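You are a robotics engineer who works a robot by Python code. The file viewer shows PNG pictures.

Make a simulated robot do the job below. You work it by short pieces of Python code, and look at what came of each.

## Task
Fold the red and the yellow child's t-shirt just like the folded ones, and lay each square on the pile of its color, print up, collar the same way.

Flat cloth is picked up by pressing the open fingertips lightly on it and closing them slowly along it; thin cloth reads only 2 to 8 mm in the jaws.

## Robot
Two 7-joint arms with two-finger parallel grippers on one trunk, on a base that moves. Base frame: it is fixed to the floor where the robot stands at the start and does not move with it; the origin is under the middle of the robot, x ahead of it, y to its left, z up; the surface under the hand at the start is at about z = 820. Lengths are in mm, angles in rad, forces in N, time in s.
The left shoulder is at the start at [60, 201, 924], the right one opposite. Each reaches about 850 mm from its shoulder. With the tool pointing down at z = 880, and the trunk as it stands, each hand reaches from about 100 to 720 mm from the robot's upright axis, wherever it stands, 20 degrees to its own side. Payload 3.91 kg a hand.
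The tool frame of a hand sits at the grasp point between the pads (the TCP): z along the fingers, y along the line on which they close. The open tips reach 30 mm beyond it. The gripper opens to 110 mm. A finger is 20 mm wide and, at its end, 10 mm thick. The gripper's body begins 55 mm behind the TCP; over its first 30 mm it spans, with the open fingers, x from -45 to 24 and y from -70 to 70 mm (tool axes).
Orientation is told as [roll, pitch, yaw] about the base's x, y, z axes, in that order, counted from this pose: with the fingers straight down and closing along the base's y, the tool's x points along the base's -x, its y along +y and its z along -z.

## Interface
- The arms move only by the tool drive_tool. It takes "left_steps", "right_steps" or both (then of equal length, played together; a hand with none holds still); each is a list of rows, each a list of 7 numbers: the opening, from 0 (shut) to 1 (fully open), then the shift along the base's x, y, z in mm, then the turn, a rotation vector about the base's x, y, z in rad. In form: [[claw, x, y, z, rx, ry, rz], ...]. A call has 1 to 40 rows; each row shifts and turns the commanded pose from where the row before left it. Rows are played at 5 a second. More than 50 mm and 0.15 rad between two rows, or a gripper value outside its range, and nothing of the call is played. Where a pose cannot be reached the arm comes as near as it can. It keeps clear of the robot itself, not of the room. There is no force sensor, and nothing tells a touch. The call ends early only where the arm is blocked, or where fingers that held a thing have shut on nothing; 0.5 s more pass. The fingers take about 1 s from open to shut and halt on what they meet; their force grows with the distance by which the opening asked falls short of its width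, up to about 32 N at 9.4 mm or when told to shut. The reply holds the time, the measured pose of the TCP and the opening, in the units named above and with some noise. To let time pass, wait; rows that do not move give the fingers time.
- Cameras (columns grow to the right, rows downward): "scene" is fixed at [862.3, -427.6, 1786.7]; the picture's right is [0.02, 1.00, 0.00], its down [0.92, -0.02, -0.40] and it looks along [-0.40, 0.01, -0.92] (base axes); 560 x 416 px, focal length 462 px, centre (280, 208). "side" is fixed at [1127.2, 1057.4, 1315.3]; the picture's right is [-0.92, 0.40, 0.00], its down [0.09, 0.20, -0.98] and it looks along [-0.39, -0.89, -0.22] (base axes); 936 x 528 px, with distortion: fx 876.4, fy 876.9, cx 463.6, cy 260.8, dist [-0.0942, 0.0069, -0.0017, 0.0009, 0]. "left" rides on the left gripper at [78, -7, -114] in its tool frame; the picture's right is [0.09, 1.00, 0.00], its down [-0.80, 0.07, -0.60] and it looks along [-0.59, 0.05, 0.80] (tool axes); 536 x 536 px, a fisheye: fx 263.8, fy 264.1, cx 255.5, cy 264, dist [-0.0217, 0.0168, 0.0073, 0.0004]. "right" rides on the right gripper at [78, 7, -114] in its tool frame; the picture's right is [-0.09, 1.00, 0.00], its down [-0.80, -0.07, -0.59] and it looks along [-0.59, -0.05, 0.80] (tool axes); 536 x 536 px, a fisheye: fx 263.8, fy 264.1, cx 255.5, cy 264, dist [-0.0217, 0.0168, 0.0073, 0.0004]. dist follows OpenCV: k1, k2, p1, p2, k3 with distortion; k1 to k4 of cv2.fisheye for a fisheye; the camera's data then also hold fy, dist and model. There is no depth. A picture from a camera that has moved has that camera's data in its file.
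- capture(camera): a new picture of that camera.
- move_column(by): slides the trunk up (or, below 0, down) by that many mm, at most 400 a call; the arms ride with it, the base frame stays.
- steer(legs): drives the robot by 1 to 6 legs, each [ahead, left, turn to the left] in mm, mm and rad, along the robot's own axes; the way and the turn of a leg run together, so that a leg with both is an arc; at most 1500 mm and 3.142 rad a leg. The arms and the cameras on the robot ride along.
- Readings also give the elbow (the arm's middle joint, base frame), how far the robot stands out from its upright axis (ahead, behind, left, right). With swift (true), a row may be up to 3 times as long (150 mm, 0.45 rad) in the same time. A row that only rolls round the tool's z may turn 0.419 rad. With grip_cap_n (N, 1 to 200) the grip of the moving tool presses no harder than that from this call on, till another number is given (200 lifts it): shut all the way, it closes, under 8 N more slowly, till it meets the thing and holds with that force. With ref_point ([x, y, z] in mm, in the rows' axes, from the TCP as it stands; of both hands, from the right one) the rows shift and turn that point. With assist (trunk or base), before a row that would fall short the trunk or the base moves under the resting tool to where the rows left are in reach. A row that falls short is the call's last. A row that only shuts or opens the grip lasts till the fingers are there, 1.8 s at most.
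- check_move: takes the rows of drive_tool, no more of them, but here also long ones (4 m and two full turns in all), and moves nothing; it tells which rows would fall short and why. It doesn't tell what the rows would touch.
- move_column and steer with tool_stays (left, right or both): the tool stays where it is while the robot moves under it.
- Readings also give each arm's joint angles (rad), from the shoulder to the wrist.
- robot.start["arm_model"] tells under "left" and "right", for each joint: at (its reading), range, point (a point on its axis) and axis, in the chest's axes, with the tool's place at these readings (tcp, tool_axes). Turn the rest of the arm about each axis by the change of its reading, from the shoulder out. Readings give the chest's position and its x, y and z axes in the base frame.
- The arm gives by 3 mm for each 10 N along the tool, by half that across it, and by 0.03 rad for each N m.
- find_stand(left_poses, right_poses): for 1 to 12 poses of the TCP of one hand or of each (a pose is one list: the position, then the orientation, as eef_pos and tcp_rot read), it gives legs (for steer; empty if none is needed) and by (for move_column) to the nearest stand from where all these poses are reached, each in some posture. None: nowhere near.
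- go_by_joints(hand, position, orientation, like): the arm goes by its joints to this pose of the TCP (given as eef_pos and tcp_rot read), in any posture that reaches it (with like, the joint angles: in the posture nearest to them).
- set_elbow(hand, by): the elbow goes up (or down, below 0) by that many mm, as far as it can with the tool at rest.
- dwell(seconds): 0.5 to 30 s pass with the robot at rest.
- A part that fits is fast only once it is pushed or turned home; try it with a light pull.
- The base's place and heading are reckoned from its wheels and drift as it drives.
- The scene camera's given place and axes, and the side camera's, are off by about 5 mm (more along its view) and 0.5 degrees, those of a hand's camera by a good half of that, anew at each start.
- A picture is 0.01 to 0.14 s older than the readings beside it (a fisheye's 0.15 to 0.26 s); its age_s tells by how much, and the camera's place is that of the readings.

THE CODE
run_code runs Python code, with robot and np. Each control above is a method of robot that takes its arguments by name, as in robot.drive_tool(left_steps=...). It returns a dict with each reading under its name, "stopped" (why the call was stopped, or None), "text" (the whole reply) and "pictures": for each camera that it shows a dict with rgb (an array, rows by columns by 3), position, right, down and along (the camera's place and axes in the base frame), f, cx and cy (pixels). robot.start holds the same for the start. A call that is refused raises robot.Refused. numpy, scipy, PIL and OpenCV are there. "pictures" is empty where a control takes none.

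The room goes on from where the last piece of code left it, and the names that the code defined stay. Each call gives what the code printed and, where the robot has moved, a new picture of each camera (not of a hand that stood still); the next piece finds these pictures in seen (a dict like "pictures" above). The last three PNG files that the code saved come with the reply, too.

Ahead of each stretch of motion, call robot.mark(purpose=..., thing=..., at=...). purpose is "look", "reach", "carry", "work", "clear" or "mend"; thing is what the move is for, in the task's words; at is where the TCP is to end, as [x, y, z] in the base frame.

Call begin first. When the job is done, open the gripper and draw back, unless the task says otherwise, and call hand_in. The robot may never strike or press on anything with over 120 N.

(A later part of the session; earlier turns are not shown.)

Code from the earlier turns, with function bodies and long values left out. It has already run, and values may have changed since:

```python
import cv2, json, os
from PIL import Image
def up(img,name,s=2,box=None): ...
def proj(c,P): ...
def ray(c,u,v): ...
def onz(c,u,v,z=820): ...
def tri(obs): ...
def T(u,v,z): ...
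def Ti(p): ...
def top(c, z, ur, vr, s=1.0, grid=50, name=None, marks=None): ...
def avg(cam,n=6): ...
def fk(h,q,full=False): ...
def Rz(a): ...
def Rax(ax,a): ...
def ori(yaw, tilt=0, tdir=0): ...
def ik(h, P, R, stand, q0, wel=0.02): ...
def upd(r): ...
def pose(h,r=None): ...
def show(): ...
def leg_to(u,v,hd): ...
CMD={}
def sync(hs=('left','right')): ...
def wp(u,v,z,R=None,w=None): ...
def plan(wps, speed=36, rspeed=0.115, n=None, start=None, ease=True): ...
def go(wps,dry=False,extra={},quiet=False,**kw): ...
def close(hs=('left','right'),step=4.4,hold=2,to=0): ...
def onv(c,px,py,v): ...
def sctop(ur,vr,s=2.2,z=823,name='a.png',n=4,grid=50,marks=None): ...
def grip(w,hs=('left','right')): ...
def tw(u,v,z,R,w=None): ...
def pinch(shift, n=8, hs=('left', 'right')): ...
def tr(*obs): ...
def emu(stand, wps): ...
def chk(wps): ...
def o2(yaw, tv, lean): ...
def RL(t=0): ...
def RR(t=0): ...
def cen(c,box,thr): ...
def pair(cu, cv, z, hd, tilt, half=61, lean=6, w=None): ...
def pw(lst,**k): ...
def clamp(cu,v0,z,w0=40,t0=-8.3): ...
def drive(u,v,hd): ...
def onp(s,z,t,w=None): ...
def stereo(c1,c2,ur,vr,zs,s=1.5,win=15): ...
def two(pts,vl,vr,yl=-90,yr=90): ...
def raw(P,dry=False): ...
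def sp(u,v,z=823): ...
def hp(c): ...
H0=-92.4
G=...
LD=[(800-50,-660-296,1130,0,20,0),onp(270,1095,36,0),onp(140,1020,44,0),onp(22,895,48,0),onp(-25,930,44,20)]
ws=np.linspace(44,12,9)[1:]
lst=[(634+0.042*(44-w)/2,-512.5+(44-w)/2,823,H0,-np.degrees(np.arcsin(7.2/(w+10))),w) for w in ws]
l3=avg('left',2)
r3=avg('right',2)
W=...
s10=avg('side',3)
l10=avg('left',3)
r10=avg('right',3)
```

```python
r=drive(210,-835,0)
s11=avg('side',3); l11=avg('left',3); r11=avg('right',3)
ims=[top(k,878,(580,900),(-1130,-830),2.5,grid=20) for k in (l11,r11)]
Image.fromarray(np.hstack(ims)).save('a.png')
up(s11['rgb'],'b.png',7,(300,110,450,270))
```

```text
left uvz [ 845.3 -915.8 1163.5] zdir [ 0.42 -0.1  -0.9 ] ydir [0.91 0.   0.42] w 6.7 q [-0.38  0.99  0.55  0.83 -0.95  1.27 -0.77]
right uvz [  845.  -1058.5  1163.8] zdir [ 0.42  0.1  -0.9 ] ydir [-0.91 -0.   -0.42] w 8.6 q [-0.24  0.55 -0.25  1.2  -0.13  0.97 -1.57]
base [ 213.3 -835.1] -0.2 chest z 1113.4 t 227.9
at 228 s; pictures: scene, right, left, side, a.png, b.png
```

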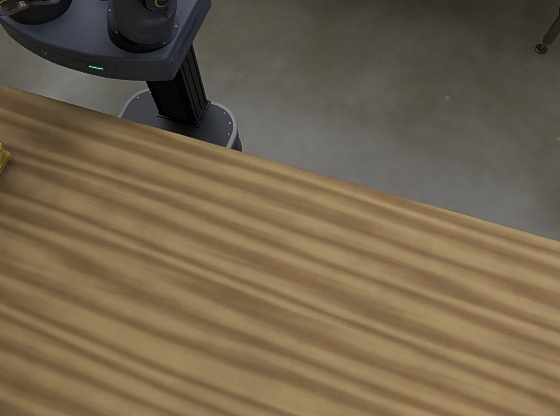

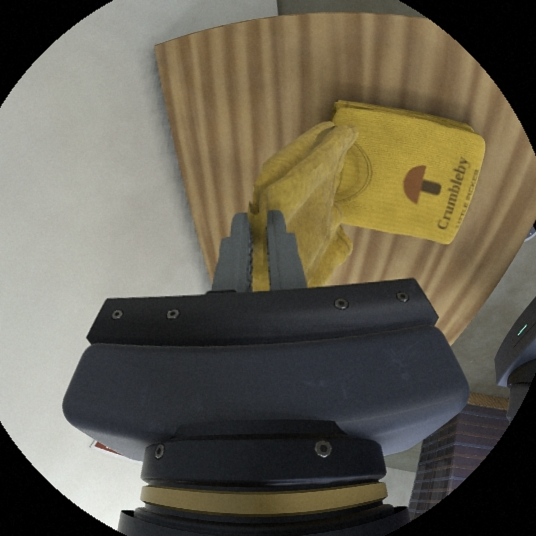

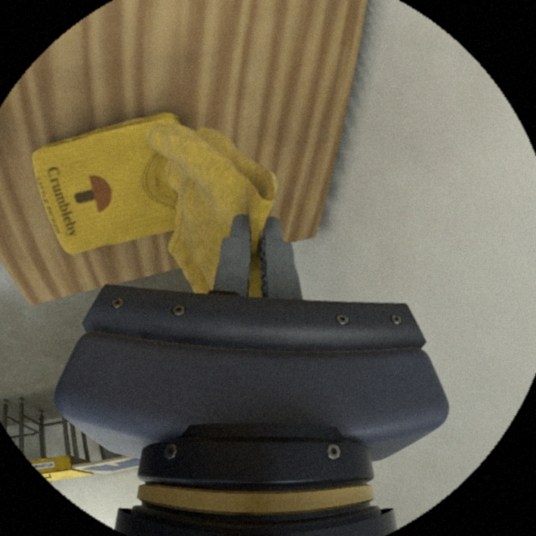

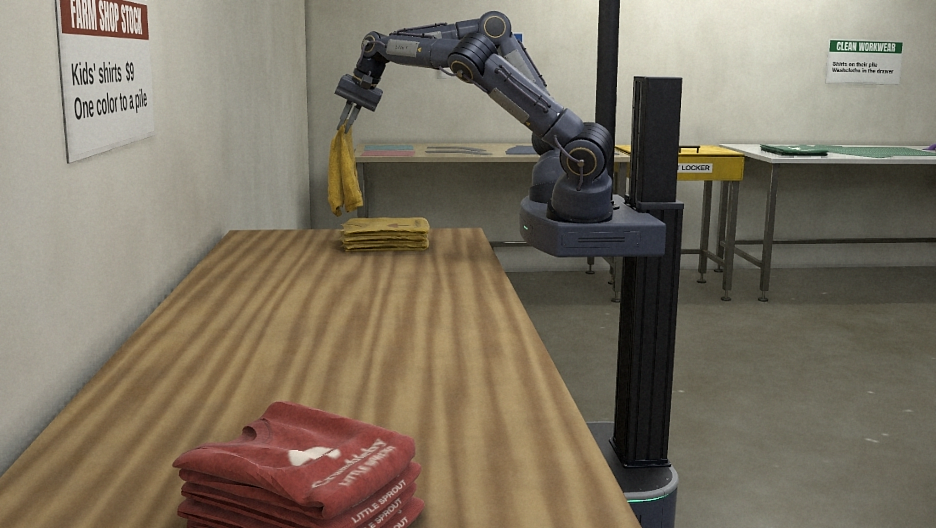

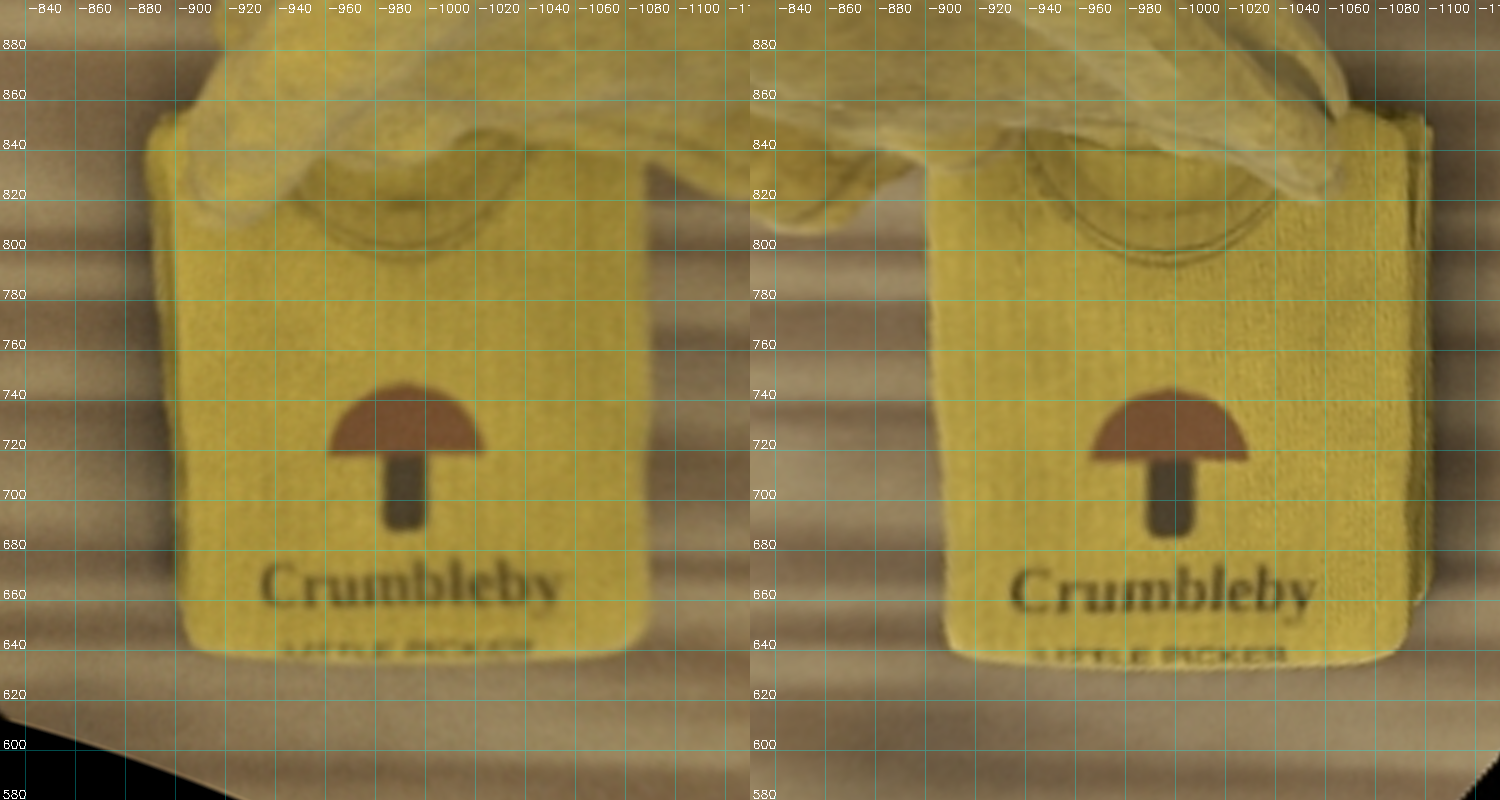

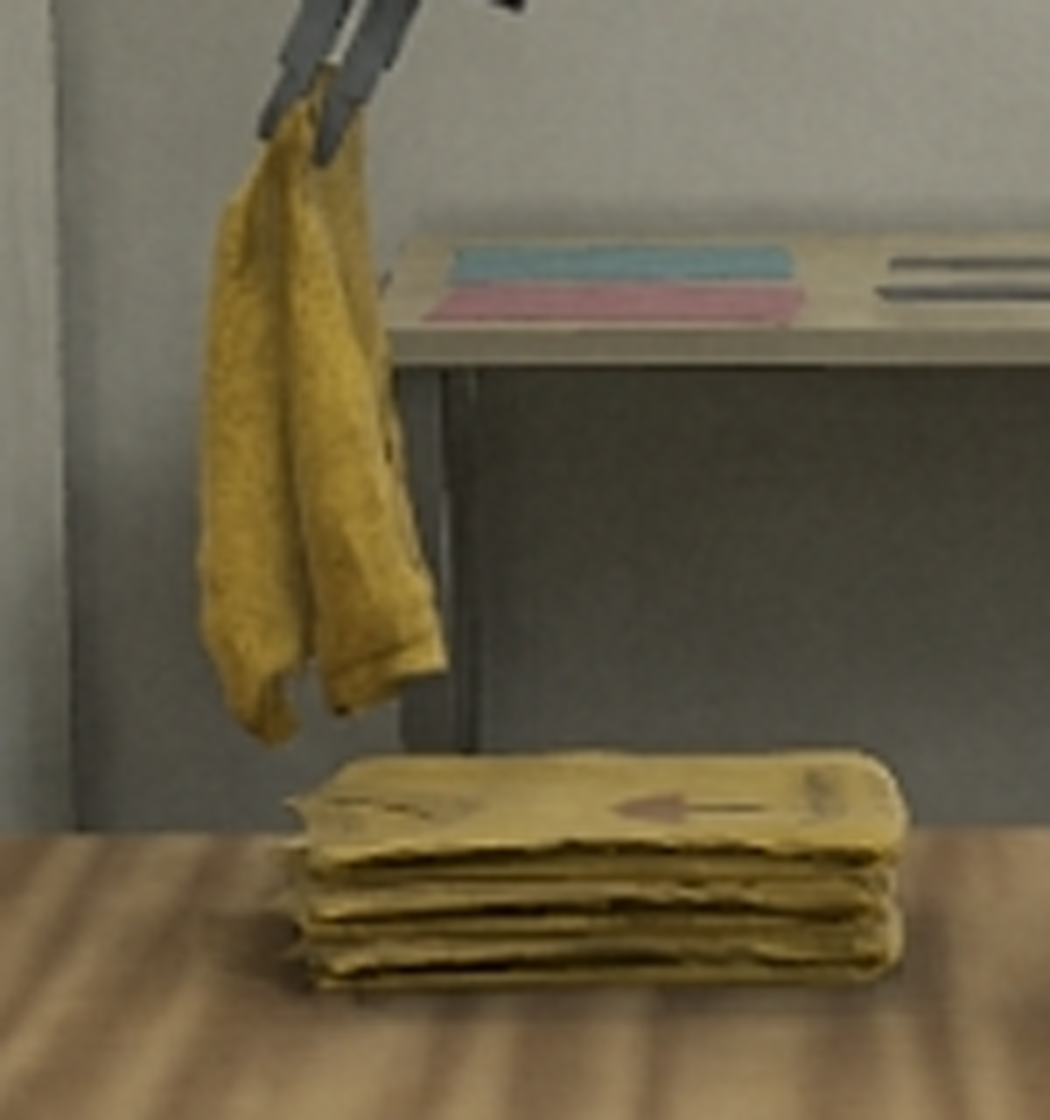

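```python
F=np.array([630.5,-1000.]); hd=0.7
A=[onp(270,1128,33),onp(288,1104,40),onp(251,1083,42),onp(197,1063,44),onp(144,1032,45)]
B=[onp(96,993,46),onp(57,945,47),onp(22,892,48)]
go(pw(A+B,half=68),dry=True,speed=22)
r=go(pw(A,half=68),speed=21)
s11=avg('side',3); up(s11['rgb'],'a.png',8,(300,130,450,270))
```

```text
22 rows: every row is in reach
left err uvz [-2.7  2.8 -1. ] rot 0.008 w 6.7
right err uvz [-3.3  2.5 -1.1] rot 0.004 w 8.0
left uvz [ 749.9 -924.6 1052.1] zdir [ 0.7  -0.09 -0.71] ydir [0.71 0.   0.7 ] w 6.7 q [-0.55  0.82  0.22  1.69 -1.56  0.74  0.2 ]
right uvz [  751.  -1067.1  1052. ] zdir [ 0.7   0.11 -0.7 ] ydir [-0.7  -0.01 -0.71] w 8.0 q [-0.22  0.35 -0.33  2.03 -0.2  -0.02 -1.61]
base [ 213.3 -835.1] -0.2 chest z 1114.1 t 232.0
at 232 s; pictures: scene, right, left, side, a.png
```

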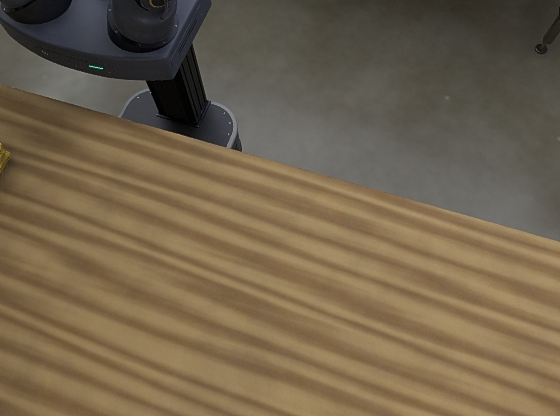

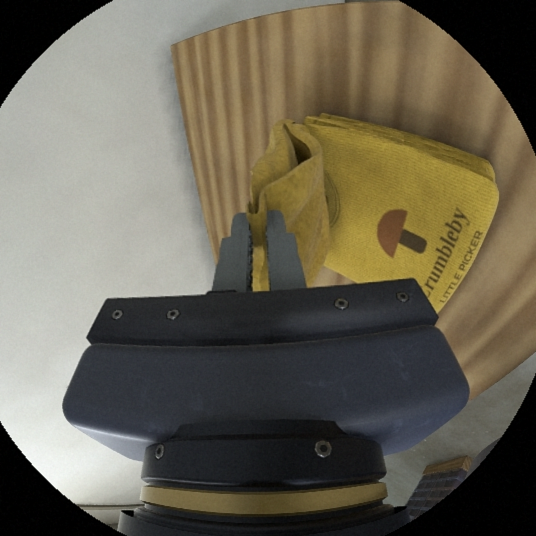

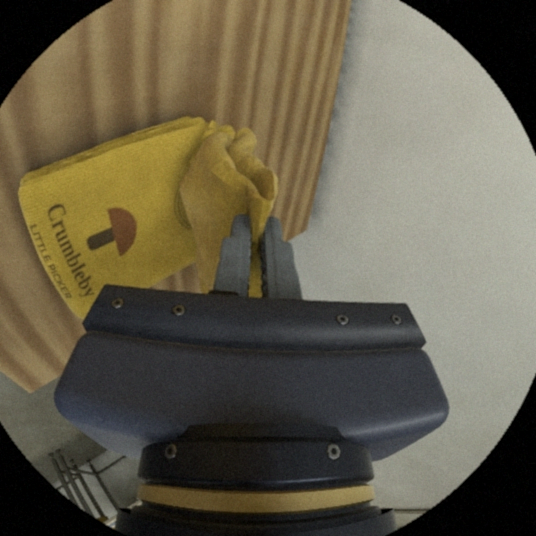

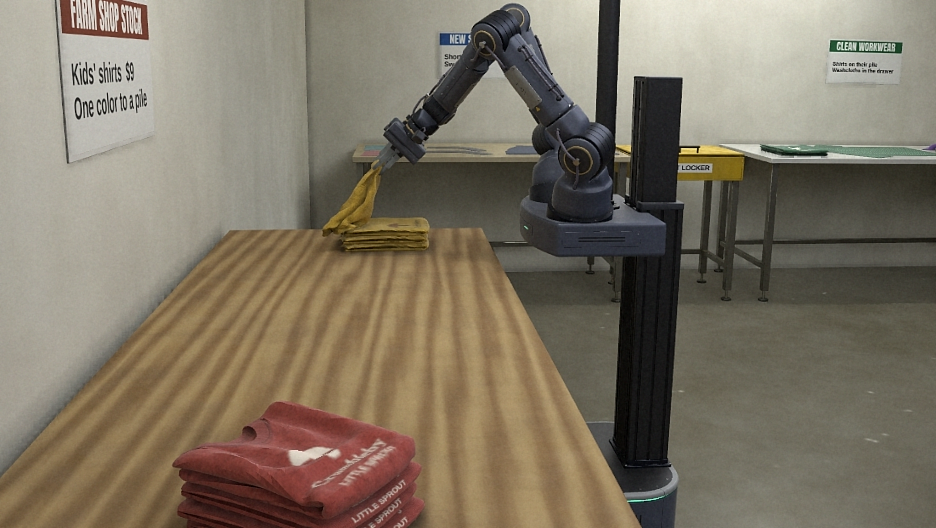

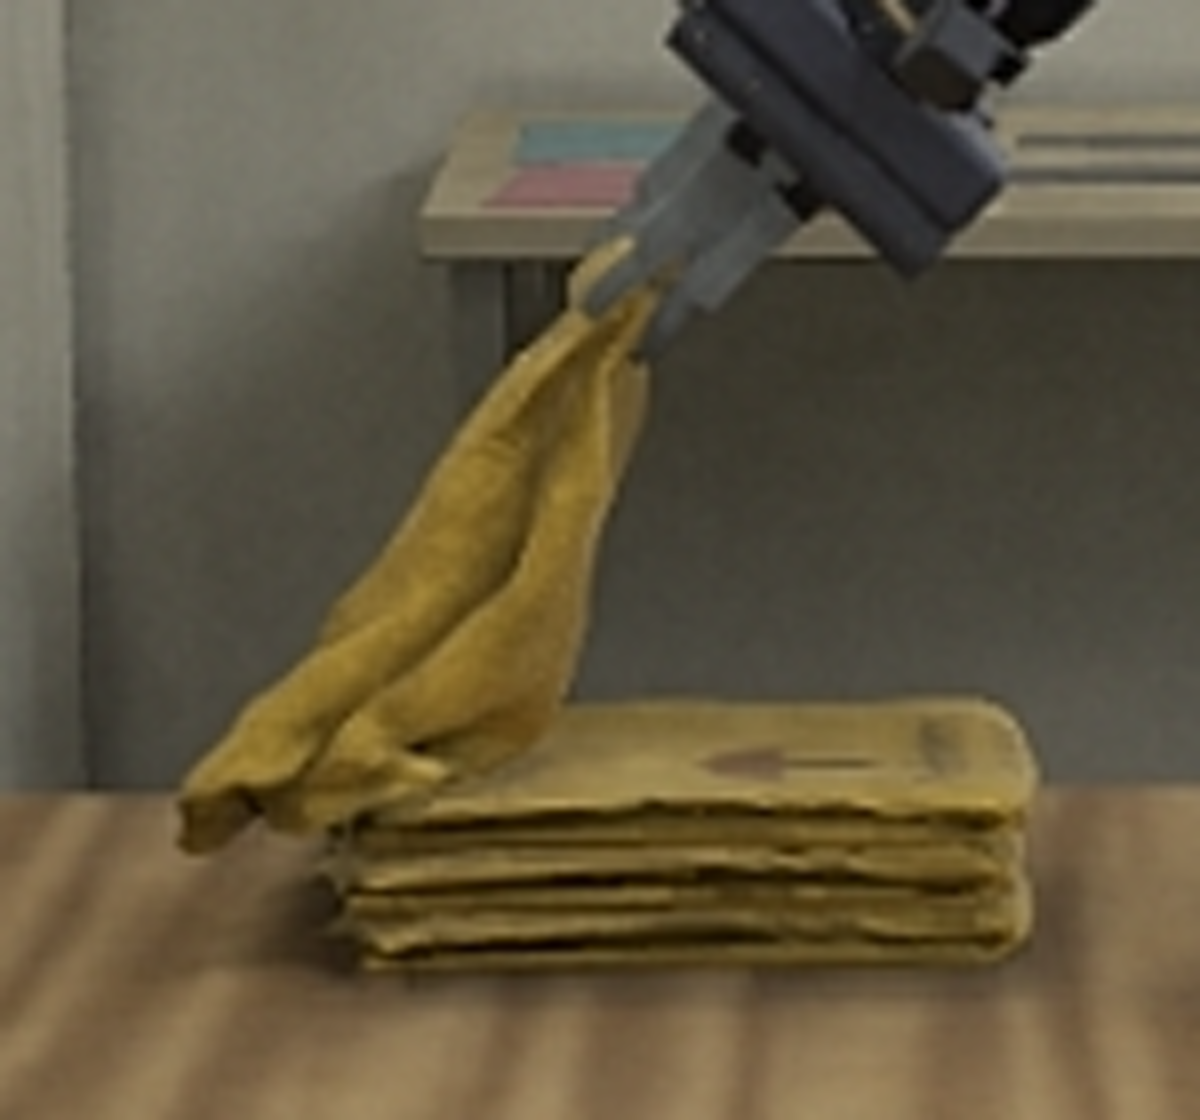

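```python
l12=avg('left',8); r12=avg('right',8); s12=avg('side',10)
def enh(im): 
    g=im.astype(np.float32); return np.clip(g+1.2*(g-cv2.GaussianBlur(g,(0,0),5))+10,0,255).astype(np.uint8)
up(enh(l12['rgb']),'a.png',6,(130,100,310,300)); up(enh(r12['rgb']),'b.png',6,(220,100,400,300)); up(enh(s12['rgb']),'c.png',16,(315,190,390,255))
```

```text
at 232 s; pictures: a.png, b.png, c.png
```

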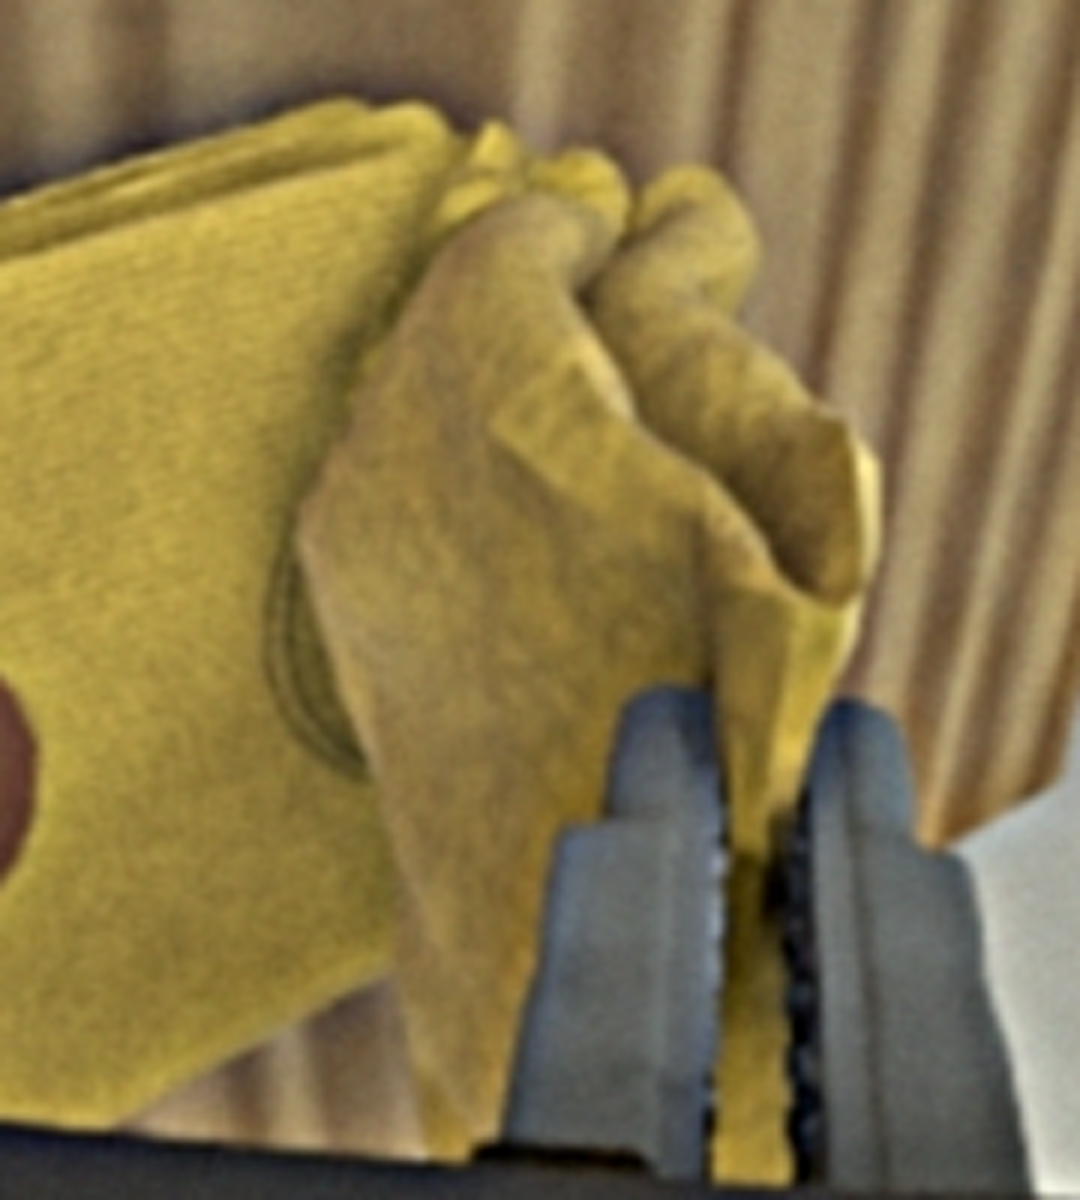

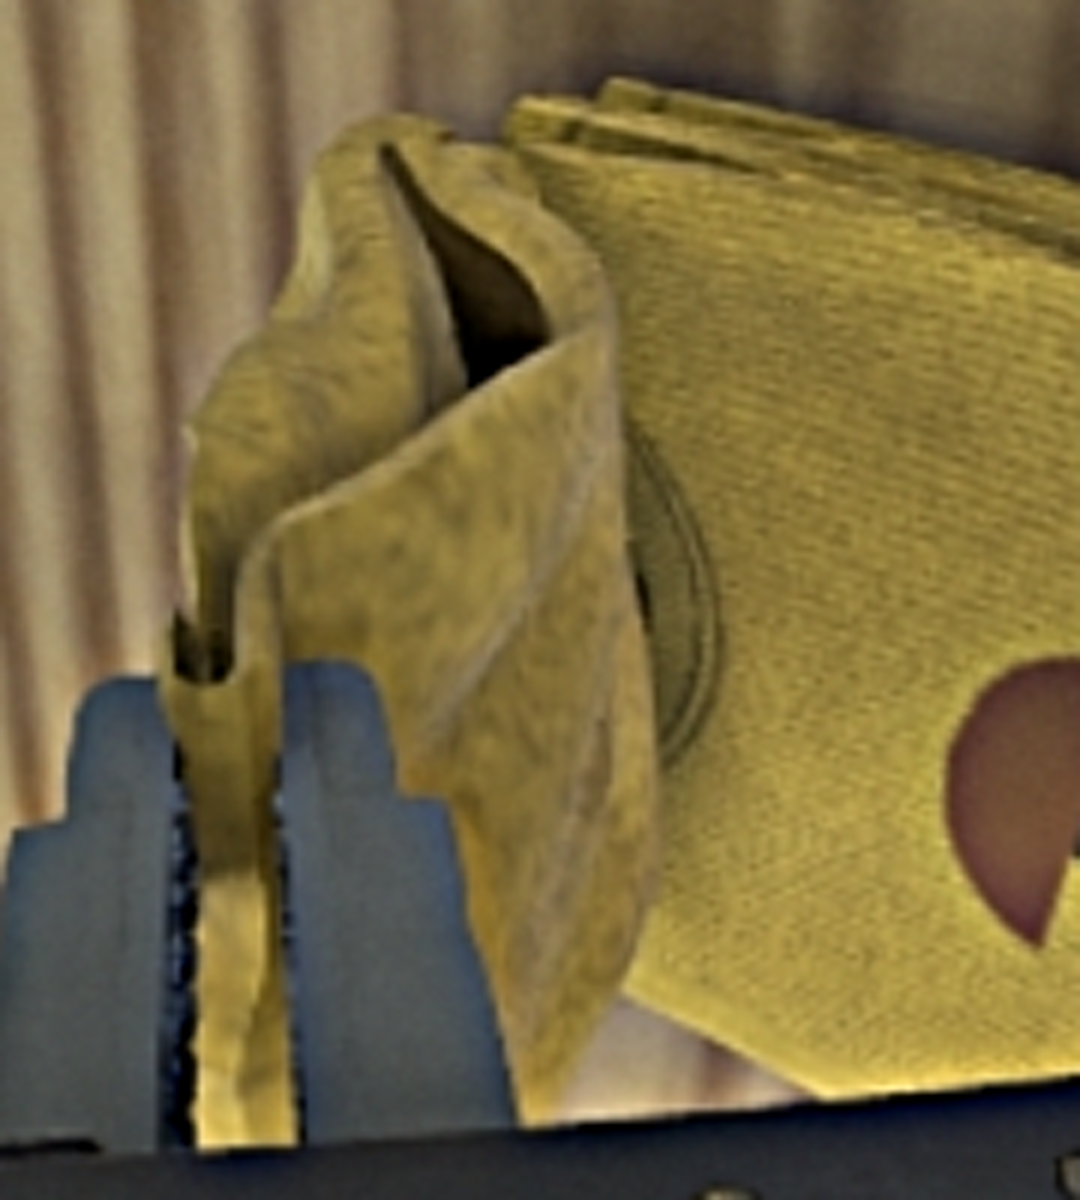

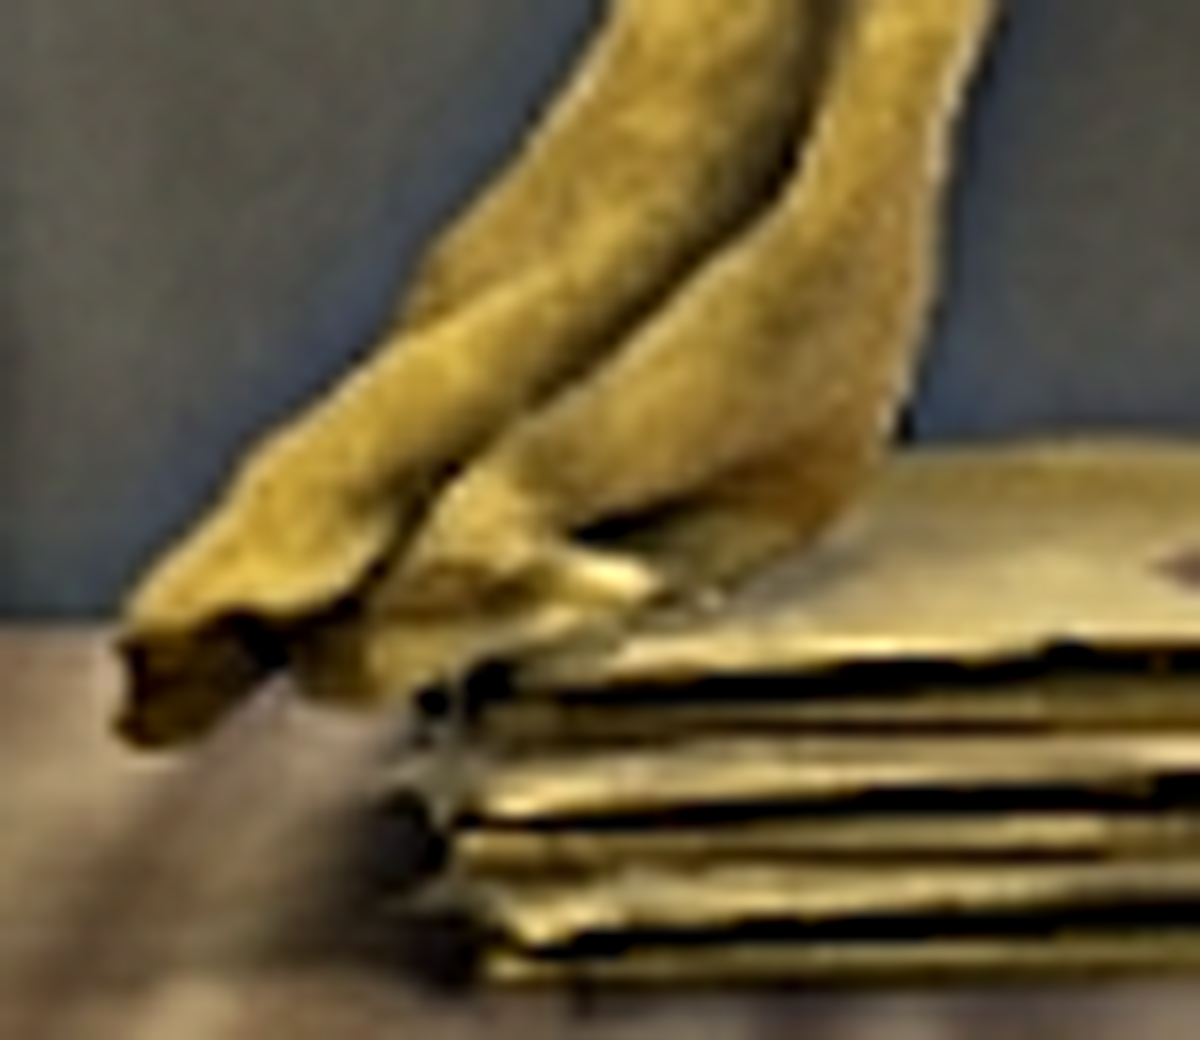

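```python
r=go(pw([onp(98,1000,46),onp(55,955,47),onp(28,912,48),onp(21,893,48)],half=68),speed=17)
s11=avg('side',5); up(s11['rgb'],'a.png',9,(310,170,470,265))
l12=avg('left',3); r12=avg('right',3)
up(np.hstack([l12['rgb'][100:300,140:400],r12['rgb'][100:300,110:370]]),'b.png',3.3)
```

```text
left err uvz [-2.6  2.2  0.8] rot 0.003 w 7.0
right err uvz [-2.9  2.8  1.1] rot 0.006 w 8.3
left uvz [ 625.8 -926.7  913.8] zdir [ 0.74 -0.1  -0.66] ydir [0.67 0.01 0.74] w 7.0 q [-0.7   1.09  0.18  2.04 -2.1   0.99  1.07]
right uvz [  627.3 -1068.4   914.1] zdir [ 0.74  0.11 -0.66] ydir [-0.67 -0.   -0.75] w 8.3 q [ 0.04  0.67 -0.32  2.47 -0.31 -0.87 -1.68]
base [ 213.2 -835.1] -0.2 chest z 1113.3 t 235.6
at 237 s; pictures: scene, right, left, side, a.png, b.png
```

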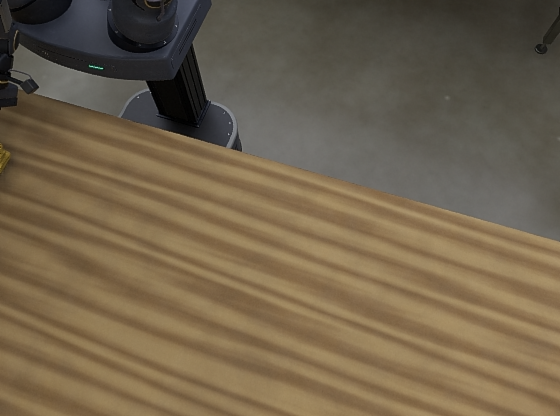

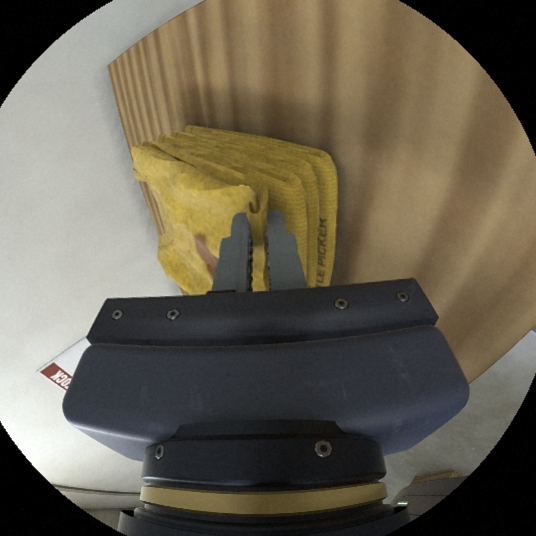

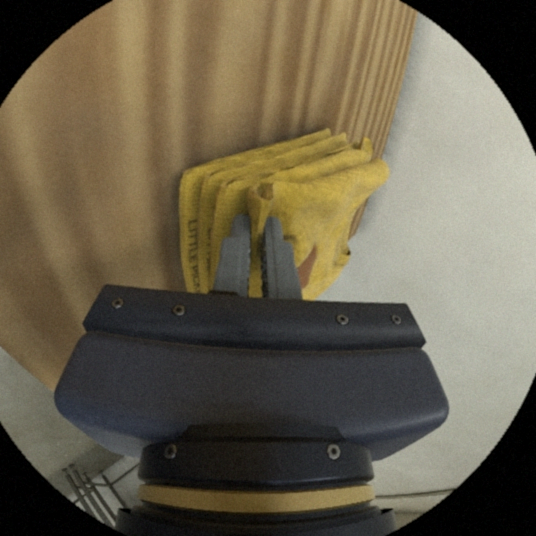

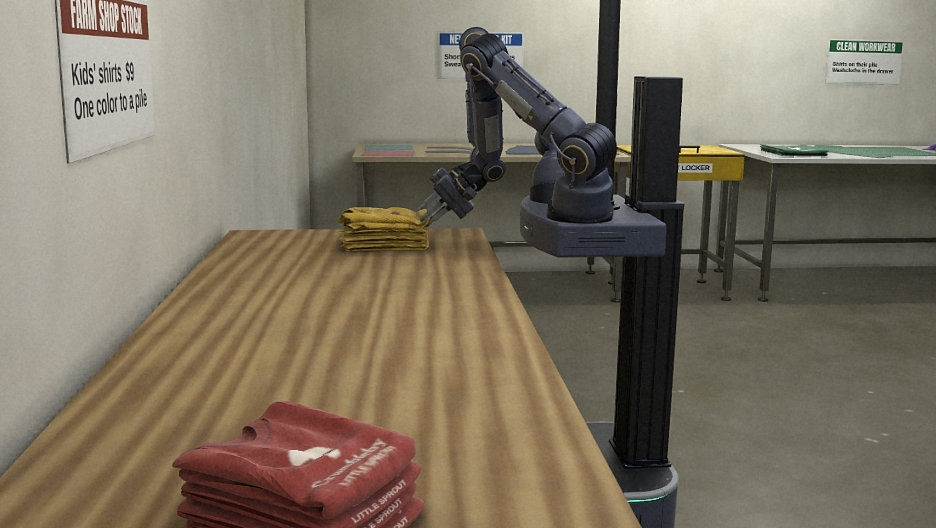

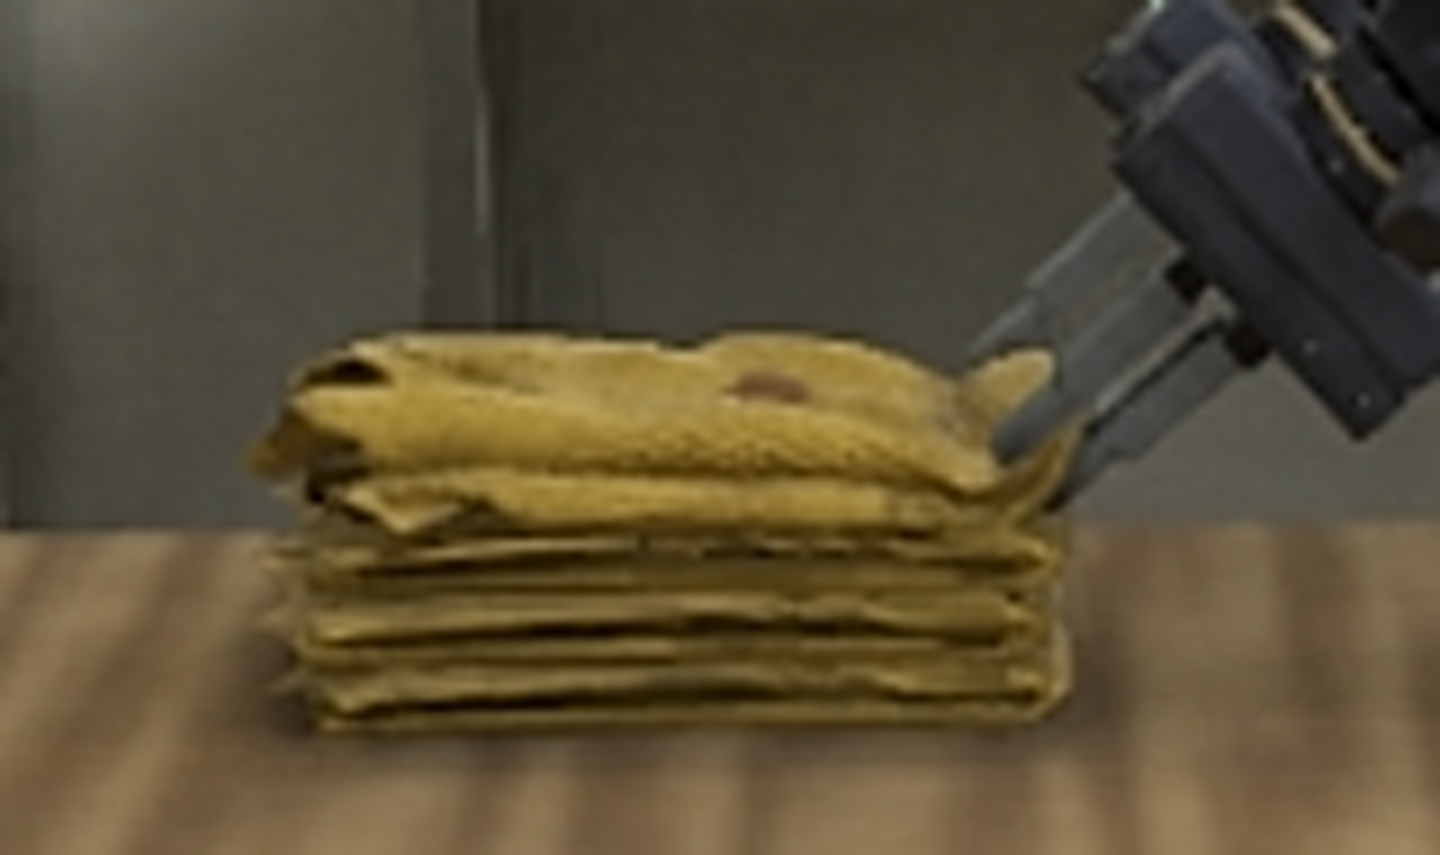

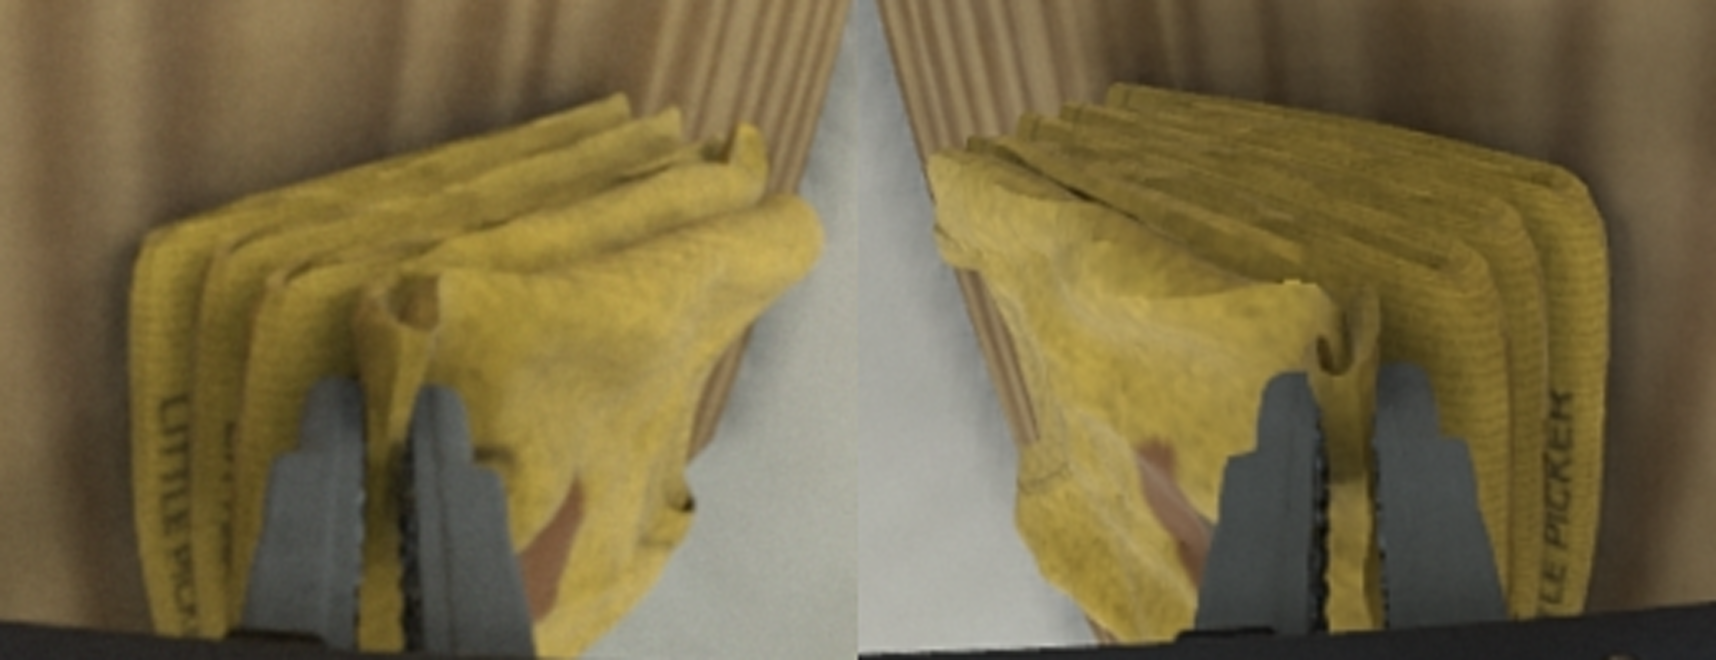

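```python
show()
print(F,hd)
W1=pw([onp(24,897,48,22),onp(23.5,897.5,48,22)],half=68)
W2=pw([onp(2,907,48,24),onp(-18,926,43,26),onp(-28,975,32,34),onp(-25,1030,20,44)],half=68)
print(go(W1+W2,dry=True) if isinstance(W1,list) else (type(W1),W1))
```

```text
left uvz [ 625.8 -926.7  913.8] zdir [ 0.74 -0.1  -0.66] ydir [0.67 0.01 0.74] w 7.0 q [-0.7   1.09  0.18  2.04 -2.1   0.99  1.07]
right uvz [  627.3 -1068.4   914.1] zdir [ 0.74  0.11 -0.66] ydir [-0.67 -0.   -0.75] w 8.3 q [ 0.04  0.67 -0.32  2.47 -0.31 -0.87 -1.68]
base [ 213.2 -835.1] -0.2 chest z 1113.3 t 235.6
[  630.5 -1000. ] 0.7
(<class 'dict'>, {'left': [(array([  298.43, -1082.79,   916.96]), array([[ 0.38,  0.64,  0.67],
       [ 0.92, -0.21, -0.33],
       [-0.07,  0.74, -0.67]]), 22), (array([  297.96, -1082.63,   917.46]), array([[ 0.38,  0.64,  0.67],
       [ 0.92, -0.21, -0.33],
       [-0.07,  0.74, -0.67]]), 22)], 'right': [(array([  254.23, -1218.02,   916.96]), array([[-0.24, -0.64,  0.73],
       [-0.97,  0.21, -0.13],
       [-0.07, -0.74, -0.67]]), 22), (array([  253.76, -1217.87,   917.46]), array([[-0.24, -0.64,  0.73],
       [-0.97,  0.21, -0.13],
       [-0.07, -0.74, -0.67]]), 22)]})
at 237 s; pictures: none, as the robot has not moved
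```

```python
W={h:W1[h]+W2[h] for h in W1}
go(W,dry=True)
for h in CMD: print(h,Ti(CMD[h][0]),CMD[h][2:] )
up(seen['side']['rgb'],'a.png',5,(310,170,470,265)) if 'side' in seen else None
```

```text
9 rows: every row is in reach
left [ 628.46 -928.88  912.96] [np.float64(0.0)]
right [  630.2  -1071.14   912.96] [np.float64(0.0)]
at 237 s; pictures: scene, side, a.png
```

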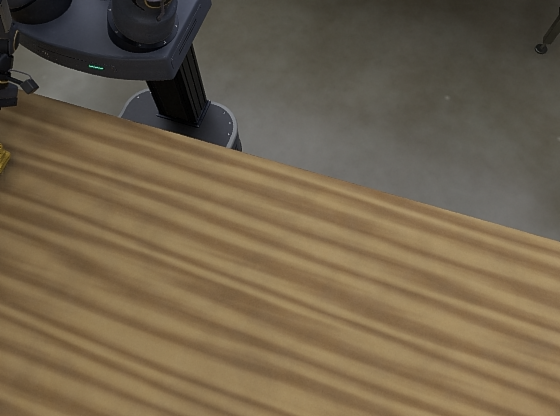

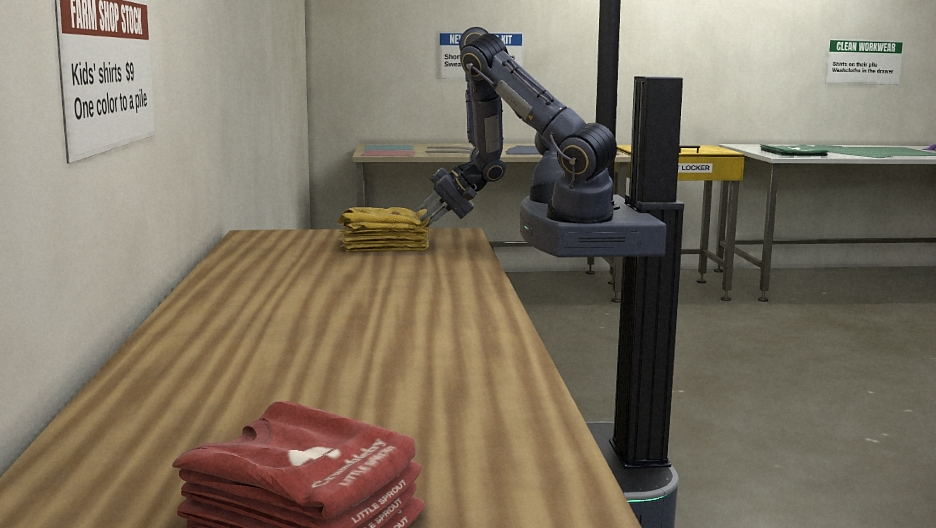

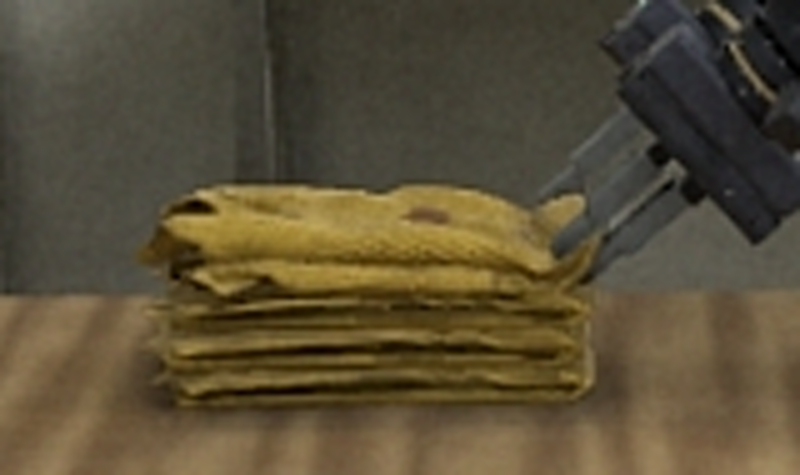

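```python
robot.mark(purpose='clear',thing='folded yellow t-shirt',at=[float(x) for x in W2['left'][-1][0]])
go(W1,n=3,ease=False,quiet=True)
go(W2)
a=robot.capture(camera='side')['pictures']['side']
up(a['rgb'],'a.png',5,(310,170,470,265))
```

```text
left err uvz [-2.7  2.5 -0.6] rot 0.004 w 21.8
right err uvz [-2.7  2.4 -0.7] rot 0.004 w 22.4
left err uvz [-2.6  2.2 -0.3] rot 0.003 w 43.8
right err uvz [-2.8  2.5 -0.6] rot 0.005 w 44.2
left uvz [ 591.9 -927.1 1057.7] zdir [ 0.34 -0.1  -0.94] ydir [0.94 0.01 0.34] w 43.8 q [-0.48  0.68  0.54  1.86 -1.    0.95 -0.01]
right uvz [  593.4 -1069.   1057.4] zdir [ 0.34  0.1  -0.94] ydir [-0.94 -0.01 -0.34] w 44.2 q [-1.48  0.21 -1.61  2.23  0.04  0.54 -1.79]
base [ 213.2 -835.1] -0.2 chest z 1113.4 t 240.4
at 240 s; pictures: scene, right, left, side, a.png
```

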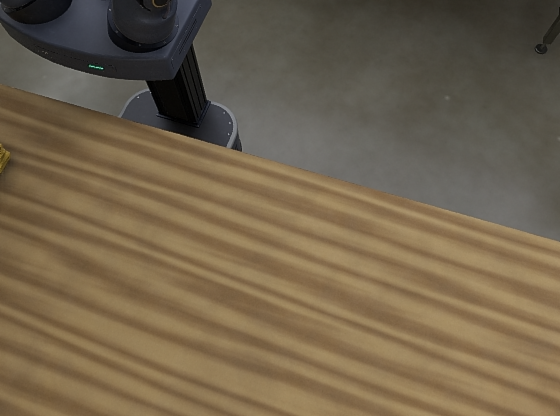

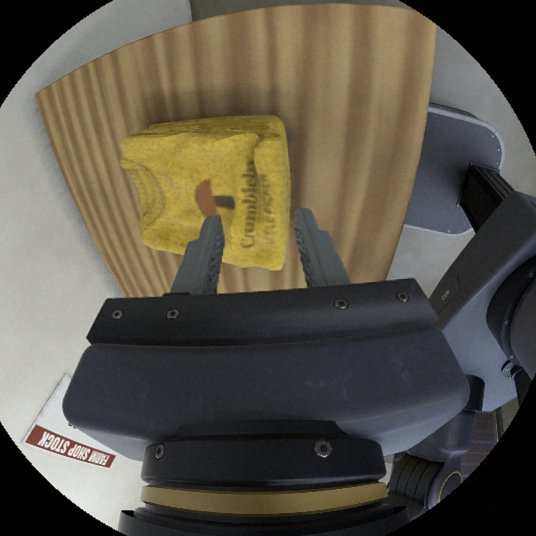

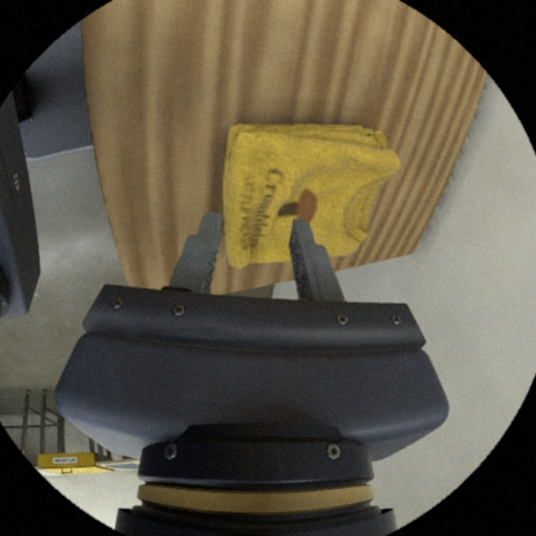

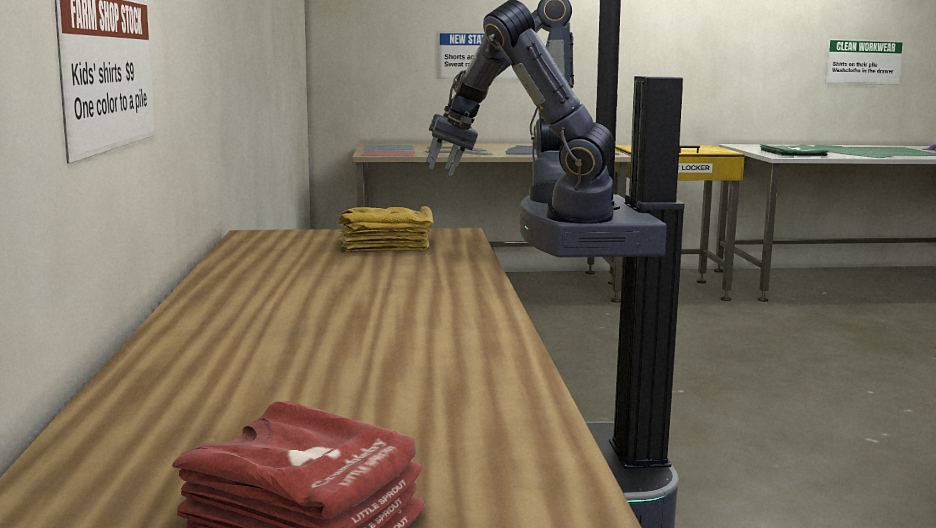

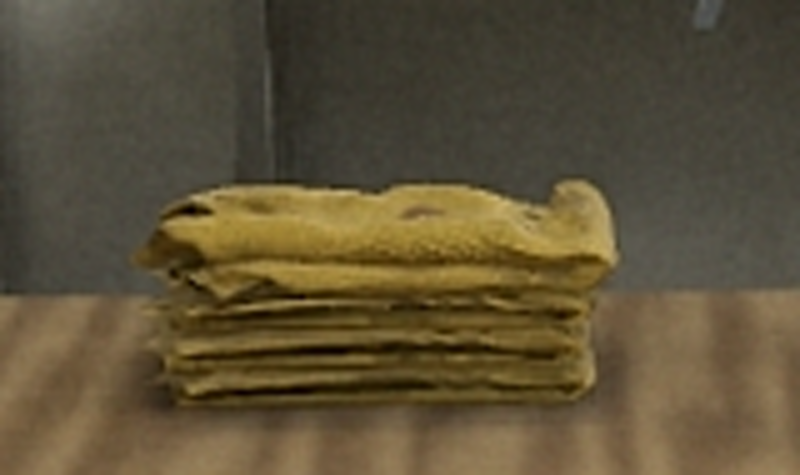

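```python
kl=avg('left'); kr=avg('right'); ks=avg('side')
up(kl['rgb'],'a.png',5,(205,105,415,285))
up(kr['rgb'],'b.png',5,(100,100,310,285))
up(ks['rgb'],'c.png',7,(325,190,445,260))
```

```text
at 240 s; pictures: a.png, b.png, c.png
```

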